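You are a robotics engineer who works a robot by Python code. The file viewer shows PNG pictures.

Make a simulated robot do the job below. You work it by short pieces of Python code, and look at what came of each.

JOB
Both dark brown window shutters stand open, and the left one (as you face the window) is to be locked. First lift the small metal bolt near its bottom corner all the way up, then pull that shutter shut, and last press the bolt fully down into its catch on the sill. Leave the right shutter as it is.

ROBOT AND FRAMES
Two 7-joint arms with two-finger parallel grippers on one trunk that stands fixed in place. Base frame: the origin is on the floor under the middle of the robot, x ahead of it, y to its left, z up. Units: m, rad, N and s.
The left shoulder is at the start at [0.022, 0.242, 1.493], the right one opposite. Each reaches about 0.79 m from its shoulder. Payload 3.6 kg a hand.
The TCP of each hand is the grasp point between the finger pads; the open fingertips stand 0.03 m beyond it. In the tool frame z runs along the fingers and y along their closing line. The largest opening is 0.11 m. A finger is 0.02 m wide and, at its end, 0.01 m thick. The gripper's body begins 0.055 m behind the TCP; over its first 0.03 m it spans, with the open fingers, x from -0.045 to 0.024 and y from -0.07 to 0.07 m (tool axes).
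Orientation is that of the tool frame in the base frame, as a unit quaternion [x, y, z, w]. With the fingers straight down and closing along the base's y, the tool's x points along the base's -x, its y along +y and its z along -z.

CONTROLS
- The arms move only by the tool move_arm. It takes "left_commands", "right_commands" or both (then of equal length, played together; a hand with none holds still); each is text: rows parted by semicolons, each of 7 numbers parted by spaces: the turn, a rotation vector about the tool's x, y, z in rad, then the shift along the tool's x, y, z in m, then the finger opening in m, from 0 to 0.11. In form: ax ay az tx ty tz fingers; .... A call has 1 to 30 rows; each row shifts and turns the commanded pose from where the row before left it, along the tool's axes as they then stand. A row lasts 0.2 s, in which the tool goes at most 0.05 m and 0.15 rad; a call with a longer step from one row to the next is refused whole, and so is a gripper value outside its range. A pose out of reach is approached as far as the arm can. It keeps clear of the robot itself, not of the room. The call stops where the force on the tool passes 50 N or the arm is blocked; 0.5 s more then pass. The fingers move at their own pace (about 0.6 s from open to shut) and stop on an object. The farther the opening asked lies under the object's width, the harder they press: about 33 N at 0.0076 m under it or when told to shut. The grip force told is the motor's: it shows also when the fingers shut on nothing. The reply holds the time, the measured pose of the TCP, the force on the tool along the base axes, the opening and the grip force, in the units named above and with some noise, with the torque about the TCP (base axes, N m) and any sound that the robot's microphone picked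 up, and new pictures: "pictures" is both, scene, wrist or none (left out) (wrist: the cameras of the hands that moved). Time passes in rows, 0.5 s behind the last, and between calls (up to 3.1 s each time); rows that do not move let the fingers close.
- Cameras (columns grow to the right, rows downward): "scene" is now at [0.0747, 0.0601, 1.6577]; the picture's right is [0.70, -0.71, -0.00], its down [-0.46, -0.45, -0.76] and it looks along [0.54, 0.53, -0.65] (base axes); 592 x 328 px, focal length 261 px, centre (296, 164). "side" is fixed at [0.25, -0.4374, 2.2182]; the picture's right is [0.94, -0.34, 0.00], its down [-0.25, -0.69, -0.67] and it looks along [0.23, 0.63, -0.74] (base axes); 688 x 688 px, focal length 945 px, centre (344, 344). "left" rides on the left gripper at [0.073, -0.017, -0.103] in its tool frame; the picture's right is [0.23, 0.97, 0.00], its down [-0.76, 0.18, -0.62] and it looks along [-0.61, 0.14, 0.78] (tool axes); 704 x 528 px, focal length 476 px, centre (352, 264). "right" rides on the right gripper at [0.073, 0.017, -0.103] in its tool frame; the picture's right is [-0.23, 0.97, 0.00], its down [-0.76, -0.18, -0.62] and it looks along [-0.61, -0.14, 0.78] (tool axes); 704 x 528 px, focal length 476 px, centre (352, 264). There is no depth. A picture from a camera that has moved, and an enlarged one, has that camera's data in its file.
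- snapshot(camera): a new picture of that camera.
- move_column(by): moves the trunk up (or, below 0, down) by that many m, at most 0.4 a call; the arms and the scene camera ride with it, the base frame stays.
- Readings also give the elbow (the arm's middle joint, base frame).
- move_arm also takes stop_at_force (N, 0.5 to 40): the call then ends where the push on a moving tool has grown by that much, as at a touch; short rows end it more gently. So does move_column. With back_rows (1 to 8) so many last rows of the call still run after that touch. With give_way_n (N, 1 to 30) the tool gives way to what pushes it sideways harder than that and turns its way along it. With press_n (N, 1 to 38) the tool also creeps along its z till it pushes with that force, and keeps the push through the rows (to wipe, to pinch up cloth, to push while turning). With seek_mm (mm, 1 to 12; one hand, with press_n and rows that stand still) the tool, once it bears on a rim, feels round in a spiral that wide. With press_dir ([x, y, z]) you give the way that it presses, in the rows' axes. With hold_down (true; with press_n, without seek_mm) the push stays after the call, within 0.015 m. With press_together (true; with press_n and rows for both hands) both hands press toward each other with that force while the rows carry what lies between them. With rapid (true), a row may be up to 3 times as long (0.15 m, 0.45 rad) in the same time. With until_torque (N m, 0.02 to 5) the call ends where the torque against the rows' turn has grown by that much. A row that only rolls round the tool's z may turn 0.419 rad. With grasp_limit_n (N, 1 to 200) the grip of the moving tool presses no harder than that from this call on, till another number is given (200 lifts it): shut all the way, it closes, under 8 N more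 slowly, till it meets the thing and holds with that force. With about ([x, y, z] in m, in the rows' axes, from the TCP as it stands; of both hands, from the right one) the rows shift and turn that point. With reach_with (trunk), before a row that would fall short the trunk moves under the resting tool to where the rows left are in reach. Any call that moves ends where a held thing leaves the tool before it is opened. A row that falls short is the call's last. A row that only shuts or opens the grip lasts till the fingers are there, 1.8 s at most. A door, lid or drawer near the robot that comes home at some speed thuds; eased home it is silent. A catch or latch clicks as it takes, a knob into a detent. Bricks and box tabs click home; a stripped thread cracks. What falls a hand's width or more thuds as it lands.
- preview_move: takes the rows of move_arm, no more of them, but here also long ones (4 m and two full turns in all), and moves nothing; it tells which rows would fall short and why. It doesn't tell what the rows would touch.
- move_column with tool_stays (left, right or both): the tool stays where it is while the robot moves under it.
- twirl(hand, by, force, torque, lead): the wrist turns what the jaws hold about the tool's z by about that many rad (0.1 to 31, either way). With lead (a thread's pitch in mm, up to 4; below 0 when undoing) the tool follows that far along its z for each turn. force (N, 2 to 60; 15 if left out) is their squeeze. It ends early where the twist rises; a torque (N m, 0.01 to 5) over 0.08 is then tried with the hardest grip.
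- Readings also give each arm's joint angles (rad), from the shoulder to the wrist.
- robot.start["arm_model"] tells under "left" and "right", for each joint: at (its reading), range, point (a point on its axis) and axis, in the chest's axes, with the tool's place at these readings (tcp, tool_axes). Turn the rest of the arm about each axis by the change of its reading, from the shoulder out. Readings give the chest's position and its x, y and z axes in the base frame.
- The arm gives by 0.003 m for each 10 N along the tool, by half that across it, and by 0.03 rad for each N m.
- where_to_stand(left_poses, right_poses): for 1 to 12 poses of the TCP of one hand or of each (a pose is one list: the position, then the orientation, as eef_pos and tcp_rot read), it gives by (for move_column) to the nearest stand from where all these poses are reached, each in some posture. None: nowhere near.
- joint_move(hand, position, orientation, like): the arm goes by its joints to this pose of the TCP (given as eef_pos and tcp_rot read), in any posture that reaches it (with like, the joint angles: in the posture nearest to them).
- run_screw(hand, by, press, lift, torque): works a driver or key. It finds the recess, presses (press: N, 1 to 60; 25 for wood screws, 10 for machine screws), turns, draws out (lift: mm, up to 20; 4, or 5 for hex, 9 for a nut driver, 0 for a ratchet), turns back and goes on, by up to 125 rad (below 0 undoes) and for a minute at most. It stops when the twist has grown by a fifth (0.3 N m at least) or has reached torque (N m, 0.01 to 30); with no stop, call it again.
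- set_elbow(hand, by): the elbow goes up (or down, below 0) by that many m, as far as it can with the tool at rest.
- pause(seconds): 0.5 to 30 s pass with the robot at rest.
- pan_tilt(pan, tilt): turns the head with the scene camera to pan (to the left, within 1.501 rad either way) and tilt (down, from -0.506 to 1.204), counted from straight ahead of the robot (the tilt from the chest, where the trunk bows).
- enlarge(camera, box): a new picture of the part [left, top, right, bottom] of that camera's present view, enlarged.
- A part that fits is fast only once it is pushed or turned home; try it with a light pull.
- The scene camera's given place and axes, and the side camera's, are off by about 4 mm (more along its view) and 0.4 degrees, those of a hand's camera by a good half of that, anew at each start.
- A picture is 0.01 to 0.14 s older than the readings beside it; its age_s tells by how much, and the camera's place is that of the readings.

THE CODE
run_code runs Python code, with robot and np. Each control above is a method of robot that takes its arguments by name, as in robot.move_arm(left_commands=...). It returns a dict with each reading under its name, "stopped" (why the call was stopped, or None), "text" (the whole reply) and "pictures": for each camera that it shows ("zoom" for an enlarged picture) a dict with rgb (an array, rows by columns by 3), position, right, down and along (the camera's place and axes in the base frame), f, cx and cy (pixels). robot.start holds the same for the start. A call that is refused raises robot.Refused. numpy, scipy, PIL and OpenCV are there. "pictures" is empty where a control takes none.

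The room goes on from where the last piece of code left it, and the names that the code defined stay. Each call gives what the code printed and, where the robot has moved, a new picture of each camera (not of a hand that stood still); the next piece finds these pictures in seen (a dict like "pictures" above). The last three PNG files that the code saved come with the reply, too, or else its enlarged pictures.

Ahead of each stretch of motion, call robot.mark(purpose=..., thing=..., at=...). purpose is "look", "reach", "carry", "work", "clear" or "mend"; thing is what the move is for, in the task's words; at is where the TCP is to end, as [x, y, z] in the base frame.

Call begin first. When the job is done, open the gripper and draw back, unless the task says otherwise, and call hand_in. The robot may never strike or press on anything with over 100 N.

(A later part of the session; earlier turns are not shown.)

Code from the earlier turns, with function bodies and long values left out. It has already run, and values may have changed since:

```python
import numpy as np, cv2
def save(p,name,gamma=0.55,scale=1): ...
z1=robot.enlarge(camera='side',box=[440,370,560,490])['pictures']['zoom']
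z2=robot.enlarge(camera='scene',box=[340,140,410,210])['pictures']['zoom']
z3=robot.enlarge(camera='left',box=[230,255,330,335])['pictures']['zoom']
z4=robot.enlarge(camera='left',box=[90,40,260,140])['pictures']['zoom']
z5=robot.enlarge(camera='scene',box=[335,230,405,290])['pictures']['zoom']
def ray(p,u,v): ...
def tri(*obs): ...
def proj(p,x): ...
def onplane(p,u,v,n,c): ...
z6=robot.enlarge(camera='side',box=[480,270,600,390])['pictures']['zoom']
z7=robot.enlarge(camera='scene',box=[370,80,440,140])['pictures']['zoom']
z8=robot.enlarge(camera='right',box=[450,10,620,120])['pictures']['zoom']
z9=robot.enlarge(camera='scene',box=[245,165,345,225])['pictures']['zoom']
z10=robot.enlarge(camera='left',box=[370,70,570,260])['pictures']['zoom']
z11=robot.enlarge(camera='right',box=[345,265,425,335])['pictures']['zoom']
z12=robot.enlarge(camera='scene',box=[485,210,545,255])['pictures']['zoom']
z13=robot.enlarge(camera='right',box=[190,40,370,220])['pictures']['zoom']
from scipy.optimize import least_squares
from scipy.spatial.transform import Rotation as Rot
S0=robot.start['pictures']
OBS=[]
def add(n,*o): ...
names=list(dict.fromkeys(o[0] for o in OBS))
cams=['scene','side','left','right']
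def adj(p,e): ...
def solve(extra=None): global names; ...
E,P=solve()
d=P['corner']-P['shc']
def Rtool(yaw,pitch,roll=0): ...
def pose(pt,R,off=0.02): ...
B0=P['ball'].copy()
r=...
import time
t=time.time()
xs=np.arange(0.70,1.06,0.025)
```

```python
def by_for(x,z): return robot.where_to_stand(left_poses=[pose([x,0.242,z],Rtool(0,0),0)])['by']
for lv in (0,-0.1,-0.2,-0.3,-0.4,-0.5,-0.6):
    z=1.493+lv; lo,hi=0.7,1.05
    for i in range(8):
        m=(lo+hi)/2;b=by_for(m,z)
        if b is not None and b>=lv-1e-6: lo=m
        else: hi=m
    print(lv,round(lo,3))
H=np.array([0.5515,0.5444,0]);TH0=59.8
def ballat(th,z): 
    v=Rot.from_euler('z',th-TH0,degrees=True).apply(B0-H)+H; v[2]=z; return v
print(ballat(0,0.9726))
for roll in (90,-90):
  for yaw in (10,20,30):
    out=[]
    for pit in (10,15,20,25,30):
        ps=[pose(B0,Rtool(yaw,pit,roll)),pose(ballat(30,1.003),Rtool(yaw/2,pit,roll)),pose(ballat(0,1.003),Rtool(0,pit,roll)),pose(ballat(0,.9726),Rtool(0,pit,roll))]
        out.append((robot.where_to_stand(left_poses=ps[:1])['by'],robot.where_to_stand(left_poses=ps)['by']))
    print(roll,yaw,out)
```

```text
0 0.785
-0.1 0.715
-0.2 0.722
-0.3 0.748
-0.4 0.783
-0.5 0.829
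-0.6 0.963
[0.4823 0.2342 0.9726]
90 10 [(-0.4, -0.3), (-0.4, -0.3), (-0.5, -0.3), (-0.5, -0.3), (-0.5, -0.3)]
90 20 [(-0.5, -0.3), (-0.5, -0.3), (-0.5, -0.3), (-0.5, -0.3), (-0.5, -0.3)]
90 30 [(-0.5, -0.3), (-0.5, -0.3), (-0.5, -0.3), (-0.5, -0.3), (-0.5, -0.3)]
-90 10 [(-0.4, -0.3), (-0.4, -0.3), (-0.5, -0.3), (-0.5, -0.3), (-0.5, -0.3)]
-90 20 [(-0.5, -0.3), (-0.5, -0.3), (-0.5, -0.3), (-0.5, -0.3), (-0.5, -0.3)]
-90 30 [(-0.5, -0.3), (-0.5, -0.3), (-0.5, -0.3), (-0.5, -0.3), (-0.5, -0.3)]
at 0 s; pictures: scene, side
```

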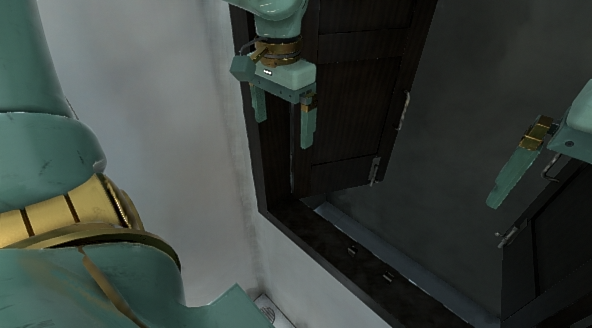

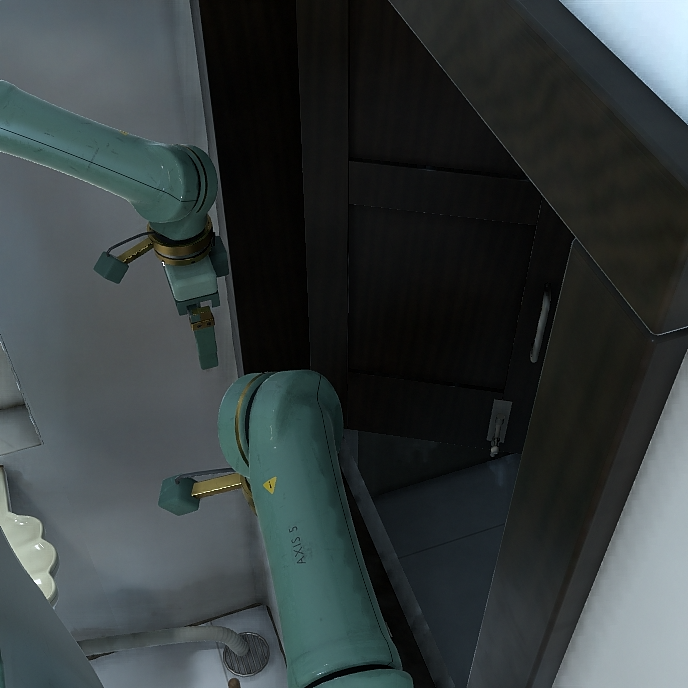

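```python
for roll in (0,180,90,-90):
  for yaw in (30,40,50,60):
    out=[]
    for pit in (15,25,35,45):
        ps=[pose(B0,Rtool(yaw,pit,roll)),pose(ballat(30,1.003),Rtool(yaw/2,pit,roll)),pose(ballat(0,1.003),Rtool(0,pit,roll)),pose(ballat(0,.9726),Rtool(0,pit,roll))]
        out.append(robot.where_to_stand(left_poses=ps)['by'])
    print(roll,yaw,out)
AM=robot.start['arm_model']
def fk(hand,q,cp,cR):
    m=AM[hand];R=np.eye(3);t=np.zeros(3);pts=[]
    for i in range(7):
        p=R@np.array(m['point'][i])+t;a=R@np.array(m['axis'][i]);a/=np.linalg.norm(a);pts.append(cR@p+cp)
        Q=Rot.from_rotvec(a*(q[i]-m['at'][i])).as_matrix();R=Q@R;t=Q@(t-p)+p
    return cR@(R@np.array(m['tcp'])+t)+cp,Rot.from_matrix(cR@R@np.array(m['tool_axes']).T),np.array(pts)
st=robot.start
for h in('left','right'):
    a,b,c=fk(h,st[h+'_joint angles'],np.array(st['chest position']),np.array(st['chest axes']).T);print(a,b.as_quat());print(c)
Rc=adj(z13,E['right'])
for n,(u,v) in dict(jamb_in=(245,96),jamb_out=(326,320),shc=(396,303)).items(): print(n,onplane(Rc,u,v,[0,0,1],0.919))
Rc=adj(S0['right'],E['right'])
print('chrome base',onplane(Rc,35,203,[1,0,0],0.45))
save(S0['right'],'r.png',0.6,1.5)
```

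```text
0 30 [-0.3, -0.3, None, -0.6]
0 40 [None, None, None, -0.6]
0 50 [None, None, None, -0.6]
0 60 [None, None, None, -0.6]
180 30 [-0.3, -0.3, None, -0.6]
180 40 [None, None, None, -0.6]
180 50 [None, None, None, -0.6]
180 60 [None, None, None, -0.6]
90 30 [-0.3, -0.3, None, -0.6]
90 40 [None, None, None, -0.6]
90 50 [None, None, None, -0.6]
90 60 [None, None, None, -0.6]
-90 30 [-0.3, -0.3, None, -0.6]
-90 40 [None, None, None, -0.6]
-90 50 [None, None, None, -0.6]
-90 60 [None, None, None, -0.6]
[0.3446 0.3565 1.4181] [-0.0003  1.     -0.0002  0.0004]
[[0.0221 0.174  1.4924]
 [0.0221 0.242  1.4924]
 [0.035  0.315  1.5495]
 [0.0937 0.4812 1.6818]
 [0.1855 0.4537 1.6686]
 [0.3445 0.3566 1.6081]
 [0.3445 0.3566 1.5531]]
[ 0.3467 -0.0248  1.4793] [ 0.0005  1.      0.0003 -0.0004]
[[ 0.0221 -0.1734  1.4924]
 [ 0.0221 -0.2414  1.4924]
 [ 0.1013 -0.2695  1.5337]
 [ 0.2934 -0.3073  1.6347]
 [ 0.3279 -0.2193  1.6549]
 [ 0.3468 -0.0249  1.6693]
 [ 0.3467 -0.0249  1.6143]]
jamb_in [ 0.4347 -0.1955  0.919 ]
jamb_out [ 0.5484 -0.1958  0.919 ]
shc [ 0.5477 -0.1582  0.919 ]
chrome base [ 0.45   -0.3843  1.1605]
at 0 s; pictures: scene, side, r.png
```

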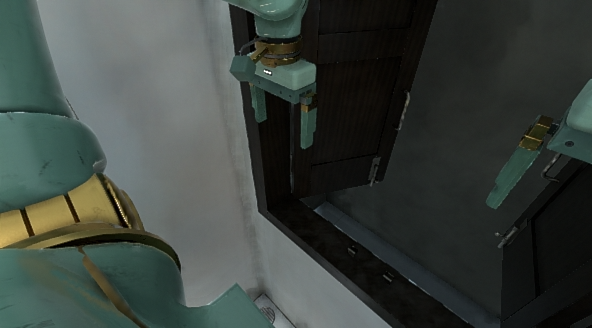

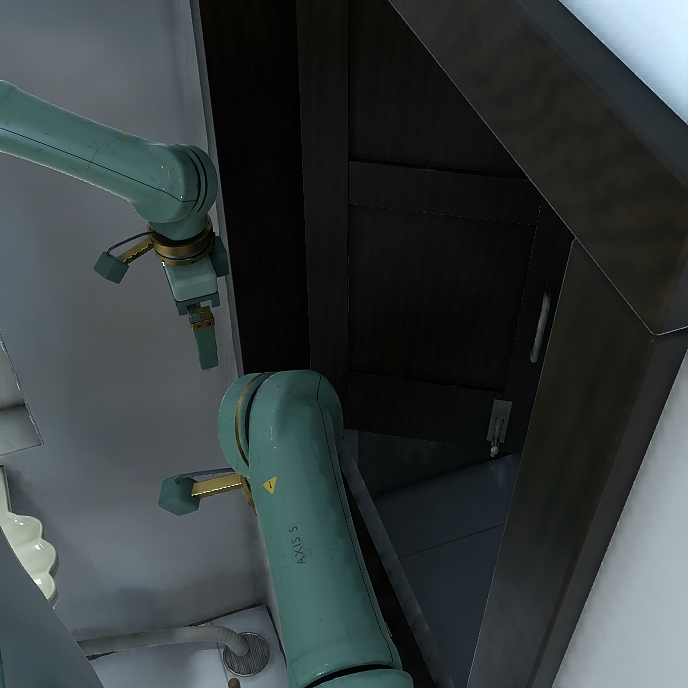

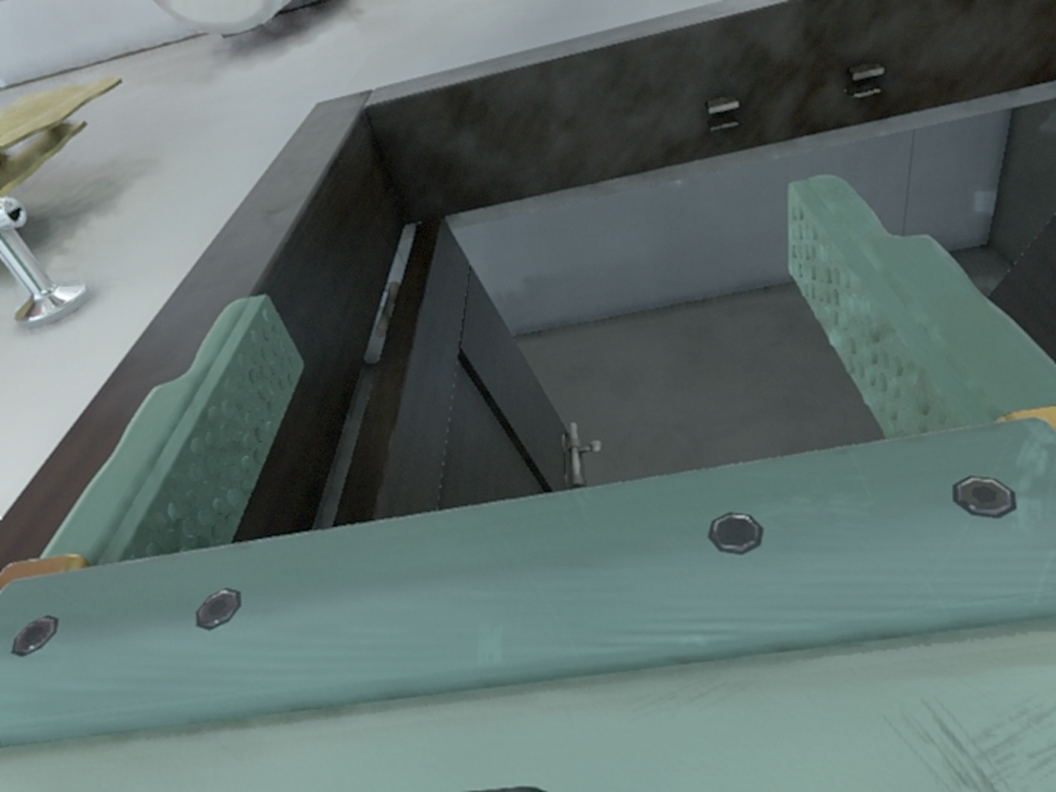

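```python
Rg=Rtool(25,20,-90)
robot.mark(purpose='reach',thing='bolt of the left shutter',at=pose(B0,Rg)[:3])
r=robot.move_column(by=-0.31);print(r['text'])
```

```text
time: 4.3
left_eef_pos: [0.3459, 0.3562, 1.1091]
left_tcp_rot: [-0.001, 1.0, 0.0, 0.0]
left_force: [1.0, 0.2, 0.6]
left_torque: [0.0, -0.02, -0.01]
left_grip_width: 0.1097
left_gripper_force: 0.0
left_joint angles: [0.183, 2.356, -0.012, 2.232, 2.63, -1.349, 0.871]
left_elbow: [0.0932, 0.4615, 1.401]
right_eef_pos: [0.3474, -0.0239, 1.1711]
right_tcp_rot: [0.0, 1.0, 0.0, 0.0]
right_force: [-1.1, 0.6, 0.7]
right_torque: [0.02, -0.01, 0.02]
right_grip_width: 0.1098
right_gripper_force: 0.1
right_joint angles: [2.264, 0.323, -1.529, 1.922, -1.642, 1.937, -2.157]
right_elbow: [0.3359, -0.3132, 1.3398]
trunk travel left (down, up): [-0.296, 0.467]
chest position: [0.0541, 0.0003, 1.1838]
chest axes: [[0.9887, 0.0, -0.1501], [0.0, 1.0, -0.0001], [0.1501, 0.0001, 0.9887]]
head pan, tilt: [0.775, 0.707]
at 4 s; pictures: scene, right, left, side
```

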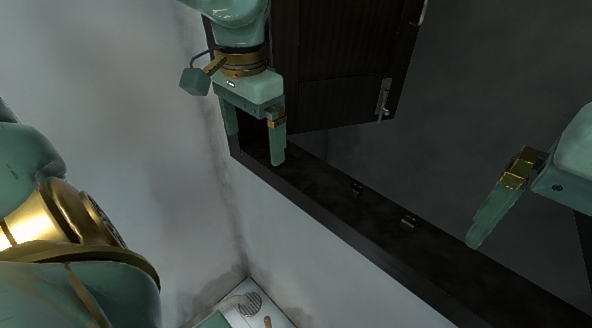

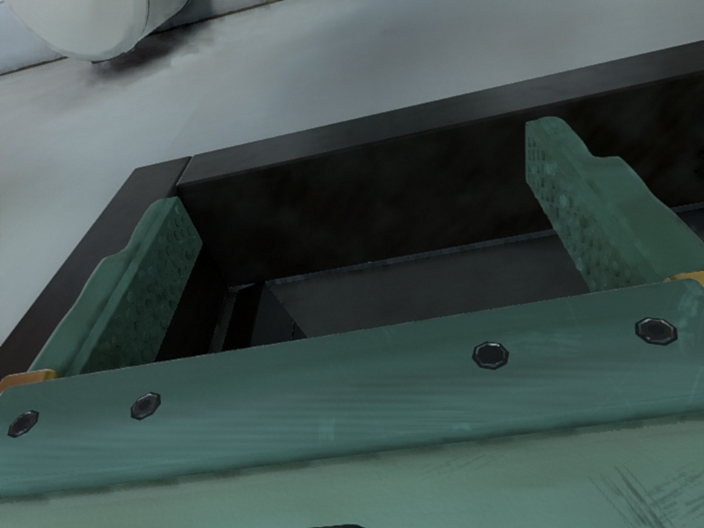

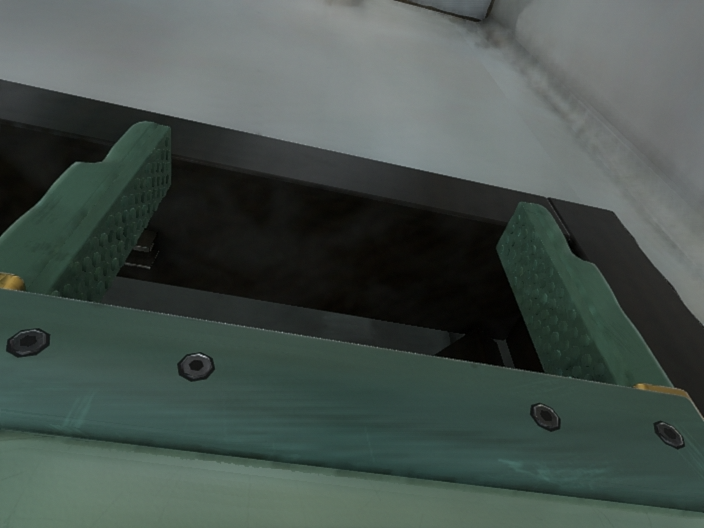

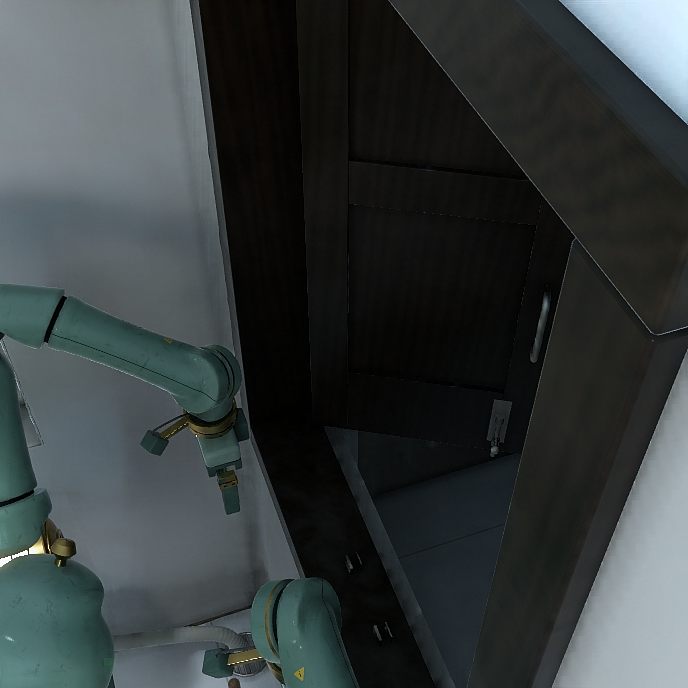

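```python
last=r
y1=robot.enlarge(camera='scene',box=[355,72,415,128])['pictures']['zoom']; save(y1,'y1.png',0.5,2)
y2=robot.enlarge(camera='side',box=[310,535,430,655])['pictures']['zoom']; save(y2,'y2.png',0.5)
y3=robot.enlarge(camera='scene',box=[335,175,430,235])['pictures']['zoom']; save(y3,'y3.png',0.45,2)
for n in ('ball','rodtop','rodtip','pBL','pTL','pTR','corner'): print(n,2*proj(adj(y1,E['scene']),P[n]))
for n in ('cLn+','cLn-','cLf+','cLf-','cRn+','cRn-'): print(n,proj(adj(y2,E['side']),P[n]),2*proj(adj(y3,E['scene']),P[n]))
def rows_from(p0,R0,poses,grips):
    out=[];p,R=np.array(p0),R0
    if np.isscalar(grips): grips=[grips]*len(poses)
    for (p1,R1),g in zip(poses,grips):
        a=(R.inv()*R1).as_rotvec();t=R.inv().apply(p1-p)
        out.append(' '.join('%.5f'%v for v in list(a)+list(t)+[g]));p,R=p1,R1
    return '; '.join(out)
def cur(r=None):
    r=r or last
    return np.array(r['left_eef_pos']),Rot.from_quat(r['left_tcp_rot'])
def tcp(b,R,off=0.02): return (np.array(b)-R.apply([0,0,off]),R)
def reachpath(Rg,n=16,back=0.06):
    p0,R0=cur();pg=tcp(B0,Rg)[0];z=Rg.apply([0,0,1]);p3=pg-back*z
    p1=p0+np.array([0.09,-0.03,-0.01]);p2=p3-0.13*z;rv=(R0.inv()*Rg).as_rotvec();out=[]
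    for i in range(1,n+1):
        s=i/n;p=(1-s)**3*p0+3*(1-s)**2*s*p1+3*(1-s)*s*s*p2+s**3*p3
        out.append((p,R0*Rot.from_rotvec(rv*min(1,s*1.08))))
    return out
for roll in (-90,90):
    Rg=Rtool(25,20,roll);ps=reachpath(Rg)
    print(roll,np.linalg.norm((cur()[1].inv()*Rg).as_rotvec()))
    ps+= [tcp(B0,Rg),tcp(B0+[0,0,.033],Rg)]+[tcp(ballat(th,1.005),Rtool(25-(TH0-th),20,roll)) for th in np.linspace(TH0,0,9)[1:]]+[tcp(ballat(0,0.9726),Rtool(25-TH0,20,roll)),tcp(ballat(0,0.9726),Rtool(25-TH0,20,roll),0.08)]
    print(robot.preview_move(left_commands=rows_from(*cur(),ps,0.04))['text'])
```

```text
ball [611.0031 488.5997]
rodtop [603.8081 229.6173]
rodtip [511.8853 613.3991]
pBL [471.7454 508.4791]
pTL [563.3715  95.0918]
pTR [672.2466  82.3239]
corner [693.5069 558.0804]
cLn+ [209.0062 116.3515] [223.9743 151.3767]
cLn- [240.2601 191.9341] [326.4484 213.292 ]
cLf+ [267.3951  98.2157] [271.955  110.1376]
cLf- [299.2518 173.4682] [374.6124 169.6962]
cRn+ [373.4448 519.9518] [796.2614 503.4216]
cRn- [408.8368 605.2935] [927.8165 584.0012]
-90 2.2285670128423267
left hand would fall short: row 11, 12, 13, 14, 15, 16, 17, 18, 19, 20, 21, 22, 23, 24, 25, 26, 27, 28 (row 11: joint 1, 7 at its end (1 is at the shoulder); short by 0.015 m and 0.087 rad; another posture of the arm reaches the last pose; with reach_with the robot looks for a place from which the rows are in reach)
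90 1.6174389045024435
left hand would fall short: row 14, 15, 16, 17, 18, 19 (row 14: joint 1, 2 at its end (1 is at the shoulder); short by 0.006 m and 0.017 rad; another posture of the arm reaches the last pose; with reach_with the robot looks for a place from which the rows are in reach)
at 4 s; pictures: scene, side, y1.png, y2.png, y3.png
```

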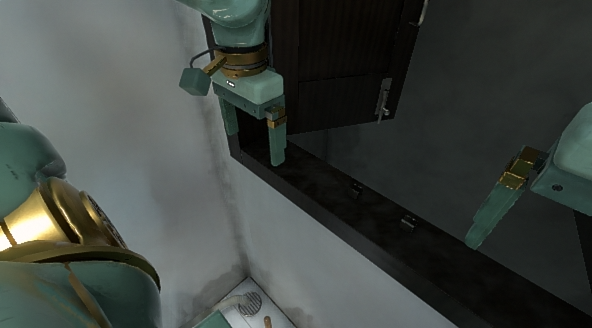

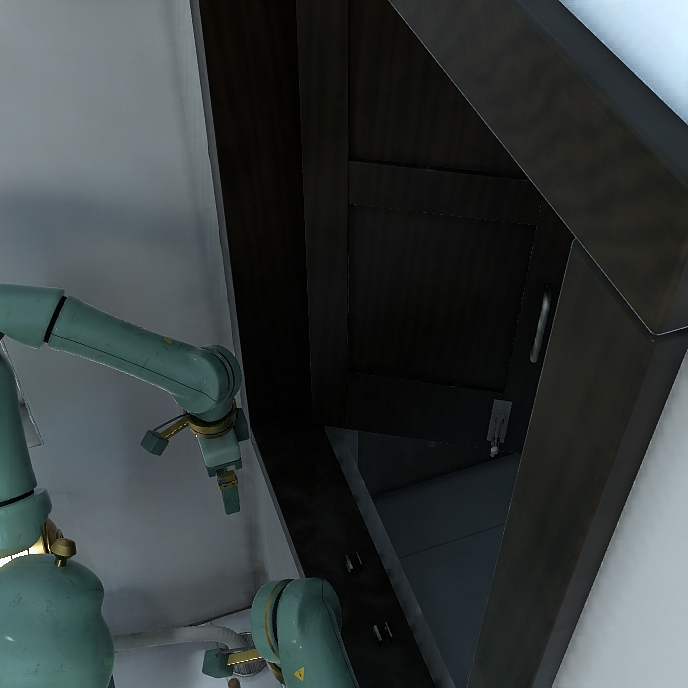

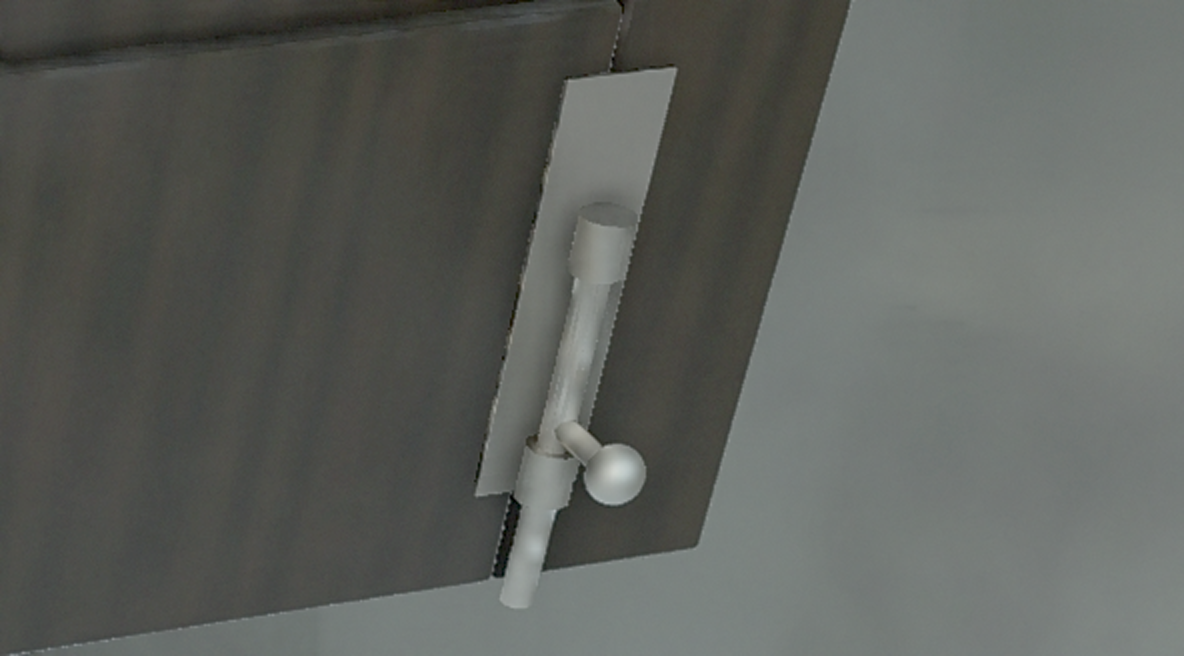

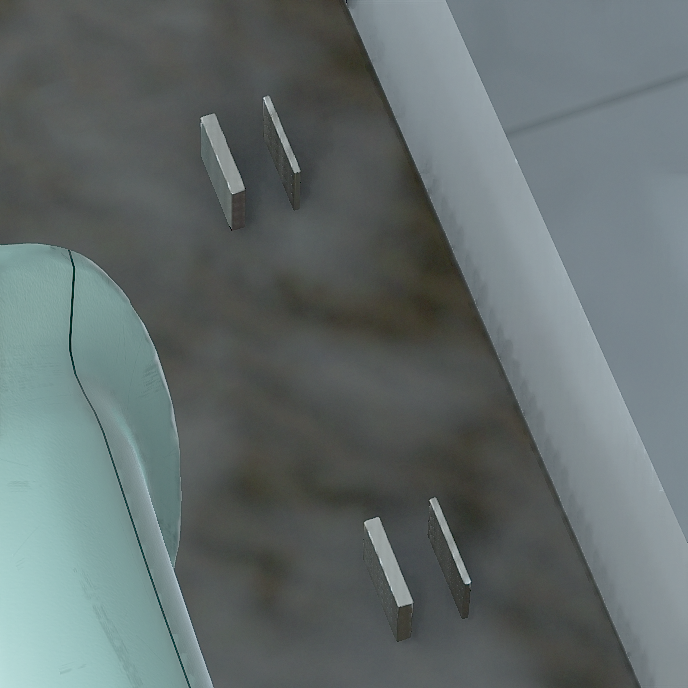

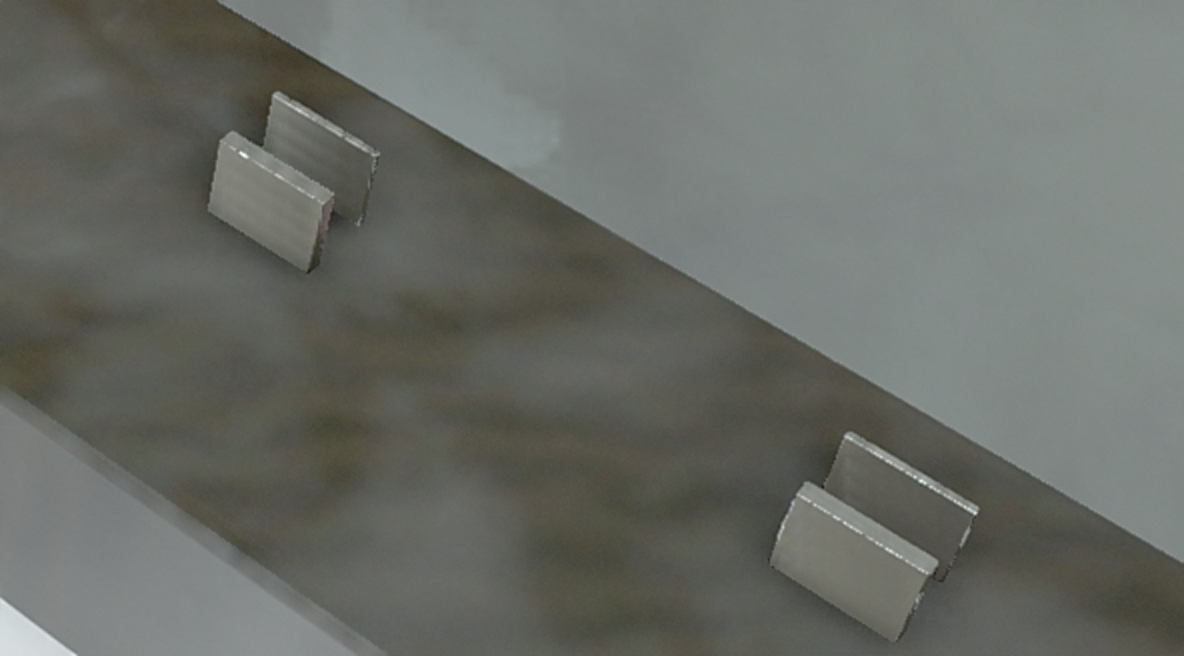

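```python
CP=np.array(last['chest position']);CR=np.array(last['chest axes']).T
lo,hi=np.array(AM['left']['range']).T
q0=np.array(last['left_joint angles'])
print(fk('left',q0,CP,CR)[0])
def ik(p,R,qi,w=0.003,ez=None):
    def res(q):
        a,b,c=fk('left',q,CP,CR)
        r=list(a-p)+list(0.3*(b.inv()*R).as_rotvec())+list(w*(q-qi))
        if ez is not None: r.append(0.2*(c[3][2]-ez))
        return r
    s=least_squares(res,np.clip(qi,lo+.06,hi-.06),bounds=(lo+.05,hi-.05));return s.x,np.linalg.norm(s.fun[:6])
rng=np.random.default_rng(0)
sols={}
for roll in (90,-90):
    Rg=Rtool(25,20,roll);pp=tcp(B0,Rg,0.08)
    for ez in (1.08,1.15,1.22):
        found=[]
        for k in range(14):
            q,e=ik(*pp,rng.uniform(lo,hi),1e-4,ez)
            if e<1e-3 and not any(np.abs(q-f).max()<.1 for f in found): found.append(q)
        for q in found:
            el=fk('left',q,CP,CR)[2][3]
            if el[1]>0.24: print(roll,ez,q.round(2),el.round(3),np.abs(q-q0).max().round(2),np.linalg.norm(q-q0).round(2));sols.setdefault((roll,ez),[]).append(q)
```

```text
[0.3443 0.3562 1.1096]
90 1.08 [ 1.31  0.61 -1.29  1.41  2.76  1.43  2.62] [0.326 0.398 1.08 ] 2.78 4.17
90 1.08 [ 1.31  0.61 -1.29  1.41  0.44 -1.43  0.29] [0.326 0.398 1.08 ] 2.19 3.43
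90 1.15 [ 1.63  0.62 -1.81  1.41  0.63 -1.38  0.58] [0.343 0.399 1.15 ] 2.0 3.62
90 1.22 [ 1.93  0.48 -2.33  1.41  0.78 -1.25  0.86] [0.358 0.367 1.22 ] 2.31 4.0
-90 1.08 [ 1.31  0.61 -1.29  1.41  2.76  1.43 -0.53] [0.326 0.398 1.08 ] 2.78 4.04
-90 1.08 [ 1.31  0.61 -1.29  1.41  0.44 -1.43 -2.85] [0.326 0.398 1.08 ] 3.72 5.03
-90 1.22 [ 1.93  0.48 -2.33  1.41  0.78 -1.25 -2.29] [0.358 0.367 1.22 ] 3.16 5.1
at 4 s; pictures: none, as the robot has not moved
```

```python
Rg=Rtool(25,20,90)
for ez in (1.08,1.15):
    q1=[q for q in sols[(90,ez)] if q[5]<0][0]
    print('ez',ez)
    for s in np.linspace(0,1,11):
        a,b,c=fk('left',q0+s*(q1-q0),CP,CR);print(round(s,1),a.round(3),b.apply([0,0,1]).round(2),'cam',(a+b.apply([.073,-.017,-.103])).round(3),'wr',c[5].round(3),'el',c[3].round(3))
    for yend in (-35,-15):
        ps=[tcp(B0,Rg),tcp(B0+[0,0,.033],Rg)]+[tcp(ballat(th,1.005),Rtool(yend+(25-yend)*th/TH0,20,90)) for th in np.linspace(TH0,0,7)[1:]]+[tcp(ballat(0,0.9726),Rtool(yend,20,90)),tcp(ballat(0,0.9726),Rtool(yend,20,90),0.09)]
        q=q1
        for p,R in ps:
            q,e=ik(p,R,q);print('   ',yend,q.round(2),round(e,4),fk('left',q,CP,CR)[2][3].round(3))
```

```text
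ez 1.08
0.0 [0.344 0.356 1.11 ] [ 0.  0. -1.] cam [0.271 0.339 1.212] wr [0.344 0.356 1.3  ] el [0.095 0.463 1.402]
0.1 [0.373 0.414 1.104] [ 0.15  0.02 -0.99] cam [0.285 0.396 1.194] wr [0.344 0.411 1.291] el [0.077 0.5   1.359]
0.2 [0.396 0.465 1.084] [ 0.26  0.05 -0.96] cam [0.299 0.446 1.164] wr [0.346 0.457 1.267] el [0.069 0.528 1.309]
0.3 [0.42  0.504 1.054] [ 0.34  0.09 -0.94] cam [0.316 0.483 1.124] wr [0.356 0.487 1.231] el [0.073 0.546 1.256]
0.4 [0.449 0.527 1.016] [ 0.39  0.14 -0.91] cam [0.34  0.505 1.079] wr [0.374 0.5   1.189] el [0.09  0.554 1.204]
0.5 [0.484 0.53  0.978] [ 0.43  0.19 -0.88] cam [0.372 0.511 1.036] wr [0.401 0.493 1.145] el [0.118 0.551 1.157]
0.6 [0.526 0.515 0.948] [ 0.48  0.25 -0.84] cam [0.411 0.5   1.   ] wr [0.435 0.467 1.107] el [0.155 0.538 1.118]
0.7 [0.575 0.483 0.931] [ 0.54  0.31 -0.78] cam [0.457 0.474 0.978] wr [0.472 0.423 1.079] el [0.198 0.515 1.09 ]
0.8 [0.626 0.435 0.933] [ 0.63  0.37 -0.68] cam [0.505 0.435 0.972] wr [0.507 0.365 1.063] el [0.243 0.483 1.075]
0.9 [0.676 0.372 0.956] [ 0.74  0.4  -0.54] cam [0.552 0.383 0.986] wr [0.536 0.296 1.059] el [0.287 0.443 1.071]
1.0 [0.717 0.297 1.   ] [ 0.85  0.4  -0.34] cam [0.593 0.32  1.019] wr [0.555 0.221 1.065] el [0.326 0.398 1.08 ]
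    -35 [ 1.36  0.49 -1.35  1.04  0.36 -1.13  0.2 ] 0.0 [0.346 0.365 1.087]
    -35 [ 1.41  0.52 -1.32  1.1   0.43 -1.18  0.16] 0.0 [0.347 0.372 1.1  ]
    -35 [ 1.36  0.67 -1.34  1.43  0.44 -1.2   0.15] 0.0 [0.321 0.413 1.095]
    -35 [ 1.33  0.81 -1.36  1.7   0.43 -1.16  0.12] 0.0 [0.294 0.447 1.096]
    -35 [ 1.3   0.95 -1.38  1.93  0.4  -1.06  0.08] 0.0 [0.263 0.478 1.103]
    -35 [ 1.28  1.1  -1.41  2.11  0.35 -0.89  0.01] 0.0 [0.226 0.507 1.114]
    -35 [ 1.26  1.28 -1.44  2.25  0.26 -0.66 -0.09] 0.0 [0.18  0.532 1.132]
    -35 [ 1.23  1.47 -1.48  2.34  0.17 -0.35 -0.22] 0.0 [0.128 0.549 1.155]
    -35 [ 1.08  1.43 -1.42  2.29 -0.1  -0.34 -0.03] 0.0001 [0.134 0.547 1.141]
    -35 [ 1.26  1.7  -1.63  2.43 -0.44 -0.2   0.24] 0.0002 [0.063 0.555 1.184]
    -15 [ 1.36  0.49 -1.35  1.04  0.36 -1.13  0.2 ] 0.0 [0.346 0.365 1.087]
    -15 [ 1.41  0.52 -1.32  1.1   0.43 -1.18  0.16] 0.0 [0.347 0.372 1.1  ]
    -15 [ 1.35  0.63 -1.32  1.41  0.45 -1.28  0.19] 0.0 [0.326 0.404 1.092]
    -15 [ 1.31  0.74 -1.33  1.68  0.46 -1.34  0.22] 0.0 [0.305 0.432 1.088]
    -15 [ 1.27  0.85 -1.34  1.93  0.45 -1.36  0.23] 0.0 [0.28  0.458 1.088]
    -15 [ 1.23  0.98 -1.36  2.15  0.42 -1.34  0.23] 0.0 [0.25  0.485 1.093]
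    -15 [ 1.18  1.13 -1.38  2.34  0.34 -1.25  0.22] 0.0 [0.212 0.513 1.105]
    -15 [ 1.15  1.32 -1.43  2.46  0.18 -1.03  0.19] 0.0093 [0.163 0.537 1.128]
    -15 [ 1.07  1.3  -1.47  2.44  0.05 -1.05  0.26] 0.0 [0.163 0.535 1.116]
    -15 [ 1.1   1.49 -1.6   2.46 -0.27 -0.83  0.41] 0.0509 [0.117 0.551 1.149]
ez 1.15
0.0 [0.344 0.356 1.11 ] [ 0.  0. -1.] cam [0.271 0.339 1.212] wr [0.344 0.356 1.3  ] el [0.095 0.463 1.402]
0.1 [0.366 0.419 1.1  ] [ 0.14 -0.   -0.99] cam [0.281 0.398 1.192] wr [0.34  0.42  1.288] el [0.071 0.5   1.358]
0.2 [0.383 0.471 1.072] [ 0.23  0.01 -0.97] cam [0.29  0.446 1.156] wr [0.339 0.469 1.257] el [0.06  0.529 1.306]
0.3 [0.402 0.504 1.03 ] [ 0.28  0.03 -0.96] cam [0.305 0.478 1.108] wr [0.348 0.499 1.213] el [0.066 0.547 1.252]
0.4 [0.428 0.517 0.983] [ 0.31  0.06 -0.95] cam [0.328 0.491 1.057] wr [0.369 0.505 1.163] el [0.086 0.554 1.201]
0.5 [0.464 0.51  0.939] [ 0.34  0.11 -0.94] cam [0.36  0.487 1.01 ] wr [0.4   0.489 1.117] el [0.12  0.551 1.158]
0.6 [0.509 0.487 0.908] [ 0.37  0.18 -0.91] cam [0.401 0.468 0.973] wr [0.437 0.453 1.081] el [0.164 0.537 1.127]
0.7 [0.56  0.451 0.896] [ 0.45  0.26 -0.86] cam [0.447 0.44  0.953] wr [0.475 0.402 1.058] el [0.213 0.513 1.111]
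0.8 [0.615 0.408 0.906] [ 0.56  0.34 -0.75] cam [0.497 0.405 0.953] wr [0.509 0.343 1.049] el [0.262 0.482 1.11 ]
0.9 [0.669 0.356 0.941] [ 0.7   0.4  -0.59] cam [0.547 0.365 0.975] wr [0.535 0.28  1.052] el [0.307 0.443 1.124]
1.0 [0.717 0.297 1.   ] [ 0.85  0.4  -0.34] cam [0.593 0.32  1.019] wr [0.555 0.221 1.065] el [0.343 0.399 1.15 ]
    -35 [ 1.6   0.49 -1.85  1.04  0.56 -1.09  0.46] 0.0 [0.359 0.364 1.139]
    -35 [ 1.66  0.52 -1.83  1.1   0.62 -1.12  0.41] 0.0 [0.358 0.372 1.156]
    -35 [ 1.67  0.66 -1.84  1.43  0.54 -1.15  0.44] 0.0 [0.336 0.412 1.161]
    -35 [ 1.69  0.8  -1.86  1.7   0.45 -1.11  0.43] 0.0 [0.311 0.445 1.165]
    -35 [ 1.7   0.93 -1.88  1.93  0.35 -1.03  0.39] 0.0 [0.281 0.476 1.167]
    -35 [ 1.7   1.08 -1.92  2.11  0.22 -0.88  0.31] 0.0 [0.243 0.505 1.168]
    -35 [ 1.71  1.26 -1.96  2.25  0.09 -0.66  0.19] 0.0 [0.195 0.531 1.169]
    -35 [ 1.74  1.46 -2.01  2.34  0.   -0.35 -0.03] 0.0 [0.135 0.549 1.17 ]
    -35 [ 1.56  1.42 -1.94  2.29 -0.3  -0.36  0.22] 0.0001 [0.144 0.546 1.159]
    -35 [ 1.49  1.7  -1.85  2.43 -0.29 -0.19  0.07] 0.0001 [0.059 0.555 1.177]
    -15 [ 1.6   0.49 -1.85  1.04  0.56 -1.09  0.46] 0.0 [0.359 0.364 1.139]
    -15 [ 1.66  0.52 -1.83  1.1   0.62 -1.12  0.41] 0.0 [0.358 0.372 1.156]
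    -15 [ 1.67  0.63 -1.83  1.41  0.58 -1.23  0.48] 0.0 [0.341 0.404 1.16 ]
    -15 [ 1.67  0.74 -1.83  1.68  0.54 -1.3   0.52] 0.0 [0.322 0.431 1.161]
    -15 [ 1.67  0.85 -1.85  1.93  0.49 -1.33  0.53] 0.0 [0.3   0.457 1.161]
    -15 [ 1.66  0.97 -1.88  2.15  0.41 -1.32  0.52] 0.0 [0.272 0.483 1.161]
    -15 [ 1.66  1.12 -1.92  2.34  0.3  -1.26  0.47] 0.0 [0.234 0.51  1.161]
    -15 [ 1.66  1.31 -1.98  2.46  0.12 -1.05  0.37] 0.0093 [0.18  0.536 1.163]
    -15 [ 1.56  1.28 -2.01  2.44 -0.01 -1.1   0.46] 0.0 [0.186 0.533 1.151]
    -15 [ 1.59  1.48 -2.11  2.46 -0.29 -0.85  0.48] 0.0509 [0.124 0.55  1.159]
at 4 s; pictures: none, as the robot has not moved
```

```python
def boxd(p,lo_,hi_):
    d=np.maximum(np.array(lo_)-p,p-np.array(hi_));return np.linalg.norm(np.maximum(d,0),axis=-1)+np.minimum(d.max(-1),0)
def envd(p,th=TH0):
    ds=[boxd(p,[.434,-1,0],[.55,1,.94]),boxd(p,[.434,.548,0],[.55,1.2,3]),boxd(p,[.434,-1,0],[.55,-.195,3])]
    l=Rot.from_euler('z',-th,degrees=True).apply(p-H);ds.append(boxd(l,[-.033,-.367,.92],[0,0,2]))
    ds.append(boxd(p,[.25,-.35,1.14],[.40,.05,1.42]))
    ds.append(boxd(p,[0,-.12,1.2],[.2,.12,1.5]))
    return np.min(ds,axis=0)
HP=np.array([[0,.06,.025],[0,-.06,.025],[0,0,.025],[-.01,.05,-.075],[-.01,-.05,-.075],[0,0,-.12],[.08,-.019,-.112]]);HR=np.array([.012,.012,.012,.04,.04,.05,.03])
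def clear(q):
    a,b,c=fk('left',q,CP,CR);pts=np.vstack([a+b.apply(HP),c[3],c[4],c[5],(c[4]+c[5])/2]);return (envd(pts)-np.r_[HR,.06,.05,.055,.045]).min(),a,b
pre=tcp(B0,Rg,0.08)
res=[]
t=time.time()
qa=np.array([1.31,0.61,-1.29,1.41,0.44,-1.43,0.29])
def evalq(q):
    L=[clear(q0+s*(q-q0)) for s in np.linspace(0,1,13)]
    A=np.array([l[1] for l in L]);c=min(l[0] for l in L[1:])
    ln=np.linalg.norm(np.diff(A,axis=0),axis=1).sum()+np.linalg.norm(pre[0]-A[-1])
    u=(A[-1]-A[0])/np.linalg.norm(A[-1]-A[0]);dev=np.linalg.norm(np.cross(A-A[0],u),axis=1).max()
    rot=sum((L[i][2].inv()*L[i+1][2]).magnitude() for i in range(12))+(L[-1][2].inv()*Rg).magnitude()
    return c,ln,dev,min(A[0,2],A[-1,2])-A[:,2].min(),rot,A
from scipy.optimize import minimize
def cost(q):
    c,ln,dev,sink,rot,A=evalq(q)
    return ln+0.1*rot+300*max(0,.07-c)**2+300*max(0,sink-.03)**2
b=[(0.7,1.8),(0.3,1.15),(-2,0),(1,2.35),(-.5,2.7),(-2.2,-0.6),(-2,2.5)]
s=minimize(cost,qa+[0,0.2,0.3,0.6,0,0,0],bounds=b,method='L-BFGS-B',options=dict(maxiter=60))
print(s.x.round(2),evalq(s.x)[:5],time.time()-t,'direct',np.linalg.norm(pre[0]-cur()[0]))
for u in np.linspace(0,1,11):
    q=q0+u*(s.x-q0);a,b_,c=fk('left',q,CP,CR);print(round(u,1),a.round(3),b_.apply([0,0,1]).round(2),'cam',(a+b_.apply([.073,-.017,-.103])).round(3),'wr',c[5].round(3),'el',c[3].round(3),round(clear(q)[0],3))
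```

```text
[ 0.7   1.15 -0.05  2.22  2.1  -2.2   0.99] (np.float64(0.08016193360580945), np.float64(0.4238118552938145), np.float64(0.0305065612495901), np.float64(0.005063595138560029), 1.904551709236641) 1.2452144622802734 direct 0.3910128074277749
0.0 [0.344 0.356 1.11 ] [ 0.  0. -1.] cam [0.271 0.339 1.212] wr [0.344 0.356 1.3  ] el [0.095 0.463 1.402] 0.123
0.1 [0.345 0.365 1.108] [ 0.03 -0.02 -1.  ] cam [0.268 0.354 1.21 ] wr [0.339 0.369 1.298] el [0.086 0.488 1.375] 0.114
0.2 [0.347 0.373 1.106] [ 0.06 -0.04 -1.  ] cam [0.266 0.368 1.204] wr [0.335 0.38  1.295] el [0.08  0.509 1.345] 0.105
0.3 [0.351 0.38  1.102] [ 0.1  -0.05 -0.99] cam [0.267 0.38  1.198] wr [0.332 0.389 1.291] el [0.078 0.527 1.312] 0.097
0.4 [0.358 0.384 1.098] [ 0.14 -0.06 -0.99] cam [0.269 0.389 1.189] wr [0.331 0.396 1.286] el [0.08  0.54  1.278] 0.091
0.5 [0.367 0.386 1.094] [ 0.19 -0.07 -0.98] cam [0.274 0.396 1.181] wr [0.331 0.4   1.28 ] el [0.085 0.549 1.243] 0.085
0.6 [0.379 0.386 1.091] [ 0.24 -0.08 -0.97] cam [0.281 0.4   1.172] wr [0.332 0.402 1.275] el [0.095 0.553 1.208] 0.081
0.7 [0.392 0.384 1.089] [ 0.3  -0.09 -0.95] cam [0.29  0.402 1.164] wr [0.335 0.401 1.269] el [0.108 0.553 1.174] 0.08
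0.8 [0.406 0.379 1.088] [ 0.36 -0.1  -0.93] cam [0.301 0.4   1.156] wr [0.339 0.398 1.265] el [0.124 0.549 1.142] 0.082
0.9 [0.422 0.372 1.089] [ 0.41 -0.11 -0.9 ] cam [0.313 0.396 1.151] wr [0.344 0.392 1.261] el [0.144 0.54  1.113] 0.087
1.0 [0.439 0.362 1.093] [ 0.47 -0.11 -0.87] cam [0.327 0.389 1.147] wr [0.349 0.384 1.259] el [0.165 0.526 1.087] 0.096
at 4 s; pictures: none, as the robot has not moved
```

```python
def path2(d1,k,Rg,n=16,back=0.06,lead=0.13):
    p0,R0=cur();pg=tcp(B0,Rg)[0];z=Rg.apply([0,0,1]);p3=pg-back*z
    p1=p0+np.array(d1);p2=p3-lead*z;rv=(R0.inv()*Rg).as_rotvec();out=[]
    for i in range(1,n+1):
        u=i/n;s=u**k;p=(1-s)**3*p0+3*(1-s)**2*s*p1+3*(1-s)*s*s*p2+s**3*p3
        out.append((p,R0*Rot.from_rotvec(rv*min(1,i/11.5))))
    return out
t=time.time()
for d1 in ([.09,-.03,-.01],[.05,.1,-.1],[0,0,-.1],[0.05,-.1,0],[0,.1,0]):
    for k,n in ((1,14),(2,20),(3,24)):
        ps=path2(d1,k,Rg,n)+[tcp(B0,Rg)]
        print(d1,k,robot.preview_move(left_commands=rows_from(*cur(),ps,0.04))['text'][:170])
    if time.time()-t>60: break
```

```text
[0.09, -0.03, -0.01] 1 left hand would fall short: row 13, 14, 15 (row 13: joint 1, 2 at its end (1 is at the shoulder); short by 0.023 m and 0.0 rad; another posture of the arm reaches the las
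[0.09, -0.03, -0.01] 2 left hand would fall short: row 6, 7, 8, 9, 10, 11, 12, 13, 19, 20, 21 (row 6: joint 4 at its end (1 is at the shoulder); short by 0.008 m and 0.175 rad; another posture 
[0.09, -0.03, -0.01] 3 left hand would fall short: row 5, 6, 7, 8, 9, 10, 11, 12, 13, 14, 15, 16, 17, 18, 24, 25 (row 5: joint 4 at its end (1 is at the shoulder); short by 0.001 m and 0.122 ra
[0.05, 0.1, -0.1] 1 left hand would fall short: row 13, 14, 15 (row 13: joint 1, 2 at its end (1 is at the shoulder); short by 0.019 m and 0.0 rad; another posture of the arm reaches the las
[0.05, 0.1, -0.1] 2 left hand would fall short: row 5, 6, 7, 8, 9, 10, 11, 12, 13, 19, 20, 21 (row 5: joint 4 at its end (1 is at the shoulder); short by 0.005 m and 0.087 rad; another postu
[0.05, 0.1, -0.1] 3 left hand would fall short: row 5, 6, 7, 8, 9, 10, 11, 12, 13, 14, 15, 16, 17, 18, 19, 24, 25 (row 5: joint 4 at its end (1 is at the shoulder); short by 0.002 m and 0.12
[0, 0, -0.1] 1 left hand would fall short: row 13, 14, 15 (row 13: joint 1, 2 at its end (1 is at the shoulder); short by 0.021 m and 0.0 rad; another posture of the arm reaches the las
[0, 0, -0.1] 2 left hand would fall short: row 5, 6, 7, 8, 9, 10, 11, 12, 13, 14, 19, 20, 21 (row 5: joint 4 at its end (1 is at the shoulder); short by 0.007 m and 0.14 rad; another po
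[0, 0, -0.1] 3 left hand would fall short: row 5, 6, 7, 8, 9, 10, 11, 12, 13, 14, 15, 16, 17, 18, 19, 24, 25 (row 5: joint 4 at its end (1 is at the shoulder); short by 0.003 m and 0.12
[0.05, -0.1, 0] 1 left hand would fall short: row 13, 14, 15 (row 13: joint 1, 2 at its end (1 is at the shoulder); short by 0.025 m and 0.0 rad; another posture of the arm reaches the las
[0.05, -0.1, 0] 2 left hand would fall short: row 5, 6, 7, 8, 9, 10, 11, 12, 13, 19, 20, 21 (row 5: joint 4 at its end (1 is at the shoulder); short by 0.005 m and 0.087 rad; another postu
[0.05, -0.1, 0] 3 left hand would fall short: row 5, 6, 7, 8, 9, 10, 11, 12, 13, 14, 15, 16, 17, 18, 19, 23, 24, 25 (row 5: joint 4 at its end (1 is at the shoulder); short by 0.002 m and 
[0, 0.1, 0] 1 left hand would fall short: row 13, 14, 15 (row 13: joint 1, 2 at its end (1 is at the shoulder); short by 0.016 m and 0.0 rad; another posture of the arm reaches the las
[0, 0.1, 0] 2 left hand would fall short: row 5, 6, 7, 8, 9, 10, 11, 12, 13, 14, 20, 21 (row 5: joint 4 at its end (1 is at the shoulder); short by 0.003 m and 0.105 rad; another postu
[0, 0.1, 0] 3 left hand would fall short: row 5, 6, 7, 8, 9, 10, 11, 12, 13, 14, 15, 16, 17, 18, 19, 24, 25 (row 5: joint 4 at its end (1 is at the shoulder); short by 0.002 m and 0.12
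at 4 s; pictures: scene, side
```

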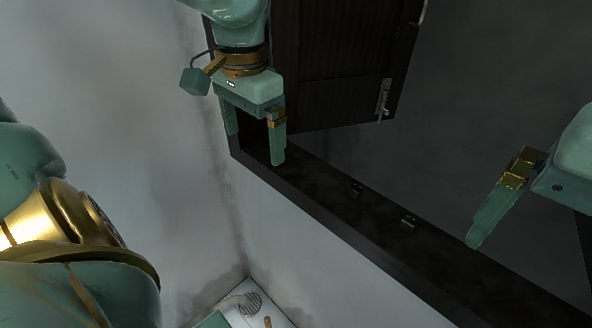

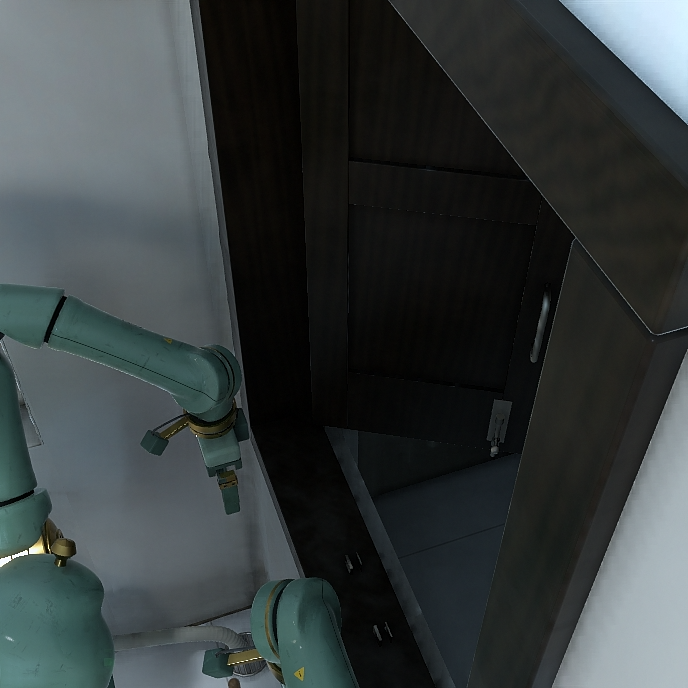

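```python
def cont(q,verbose=False):
    a,b,_=fk('left',q,CP,CR);rv=(b.inv()*Rg).as_rotvec()
    ps=[(a+(pre[0]-a)*u,b*Rot.from_rotvec(rv*u)) for u in np.linspace(0,1,9)[1:]]+[tcp(B0,Rg)]
    for p,R in ps:
        q,e=ik(p,R,q)
        if verbose: print('    ',q.round(2),round(e,4),fk('left',q,CP,CR)[2][3].round(3),round(clear(q)[0],3))
    return q,fk('left',q,CP,CR)[2][3]
cands=[]
for q1min,q3max in ((0.7,0),(1.0,-0.4),(1.2,-0.7),(1.4,-0.9)):
    b=[(q1min,1.8),(0.3,1.15),(-2,q3max),(1,2.3),(-.5,2.7),(-2.0,-0.6),(-2,2.5)]
    s=minimize(cost,np.clip(qa+[0,0.2,0.3,0.6,0,0,0],*np.array(b).T),bounds=b,method='L-BFGS-B',options=dict(maxiter=60))
    a,b_,c=fk('left',s.x,CP,CR)
    print(s.x.round(2),np.array(evalq(s.x)[:5]),a,b_.apply([0,0,1]),'el',c[3]);print('   ->',*cont(s.x));cands.append(s.x)
```

```text
[ 0.7   1.15 -0.12  2.19  1.88 -2.    0.76] [0.0713 0.4259 0.0374 0.0045 1.9169] [0.4671 0.3623 1.0834] [ 0.5479 -0.0997 -0.8306] el [0.1664 0.5252 1.0848]
   -> [ 1.2272  0.4466 -1.0443  1.0408  0.2192 -1.125   0.0304] [0.3377 0.3539 1.0555]
[ 1.    1.15 -0.44  2.19  1.91 -2.    0.89] [0.0693 0.4578 0.0543 0.018  1.913 ] [0.4757 0.3273 1.0952] [ 0.5336 -0.1021 -0.8395] el [0.1951 0.5216 1.1094]
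   -> [ 1.2816  0.471  -1.1687  1.0407  0.2773 -1.1291  0.1035] [0.3409 0.3596 1.068 ]
[ 1.2   1.15 -0.7   2.21  1.88 -2.    0.98] [0.069  0.486  0.0646 0.0241 1.8811] [0.4772 0.3095 1.0882] [ 0.5146 -0.0481 -0.8561] el [0.2099 0.519  1.1285]
   -> [ 1.3399  0.4892 -1.2965  1.0407  0.3345 -1.1292  0.1756] [0.3443 0.3637 1.0812]
[ 1.4   1.15 -0.92  2.2   1.92 -2.    1.02] [0.069  0.5067 0.0683 0.0302 1.9004] [0.4762 0.2999 1.0898] [ 0.4854 -0.0153 -0.8741] el [0.22   0.5171 1.151 ]
   -> [ 1.3992  0.5003 -1.4226  1.0406  0.3888 -1.1254  0.2444] [0.3476 0.3663 1.0943]
at 4 s; pictures: none, as the robot has not moved
```

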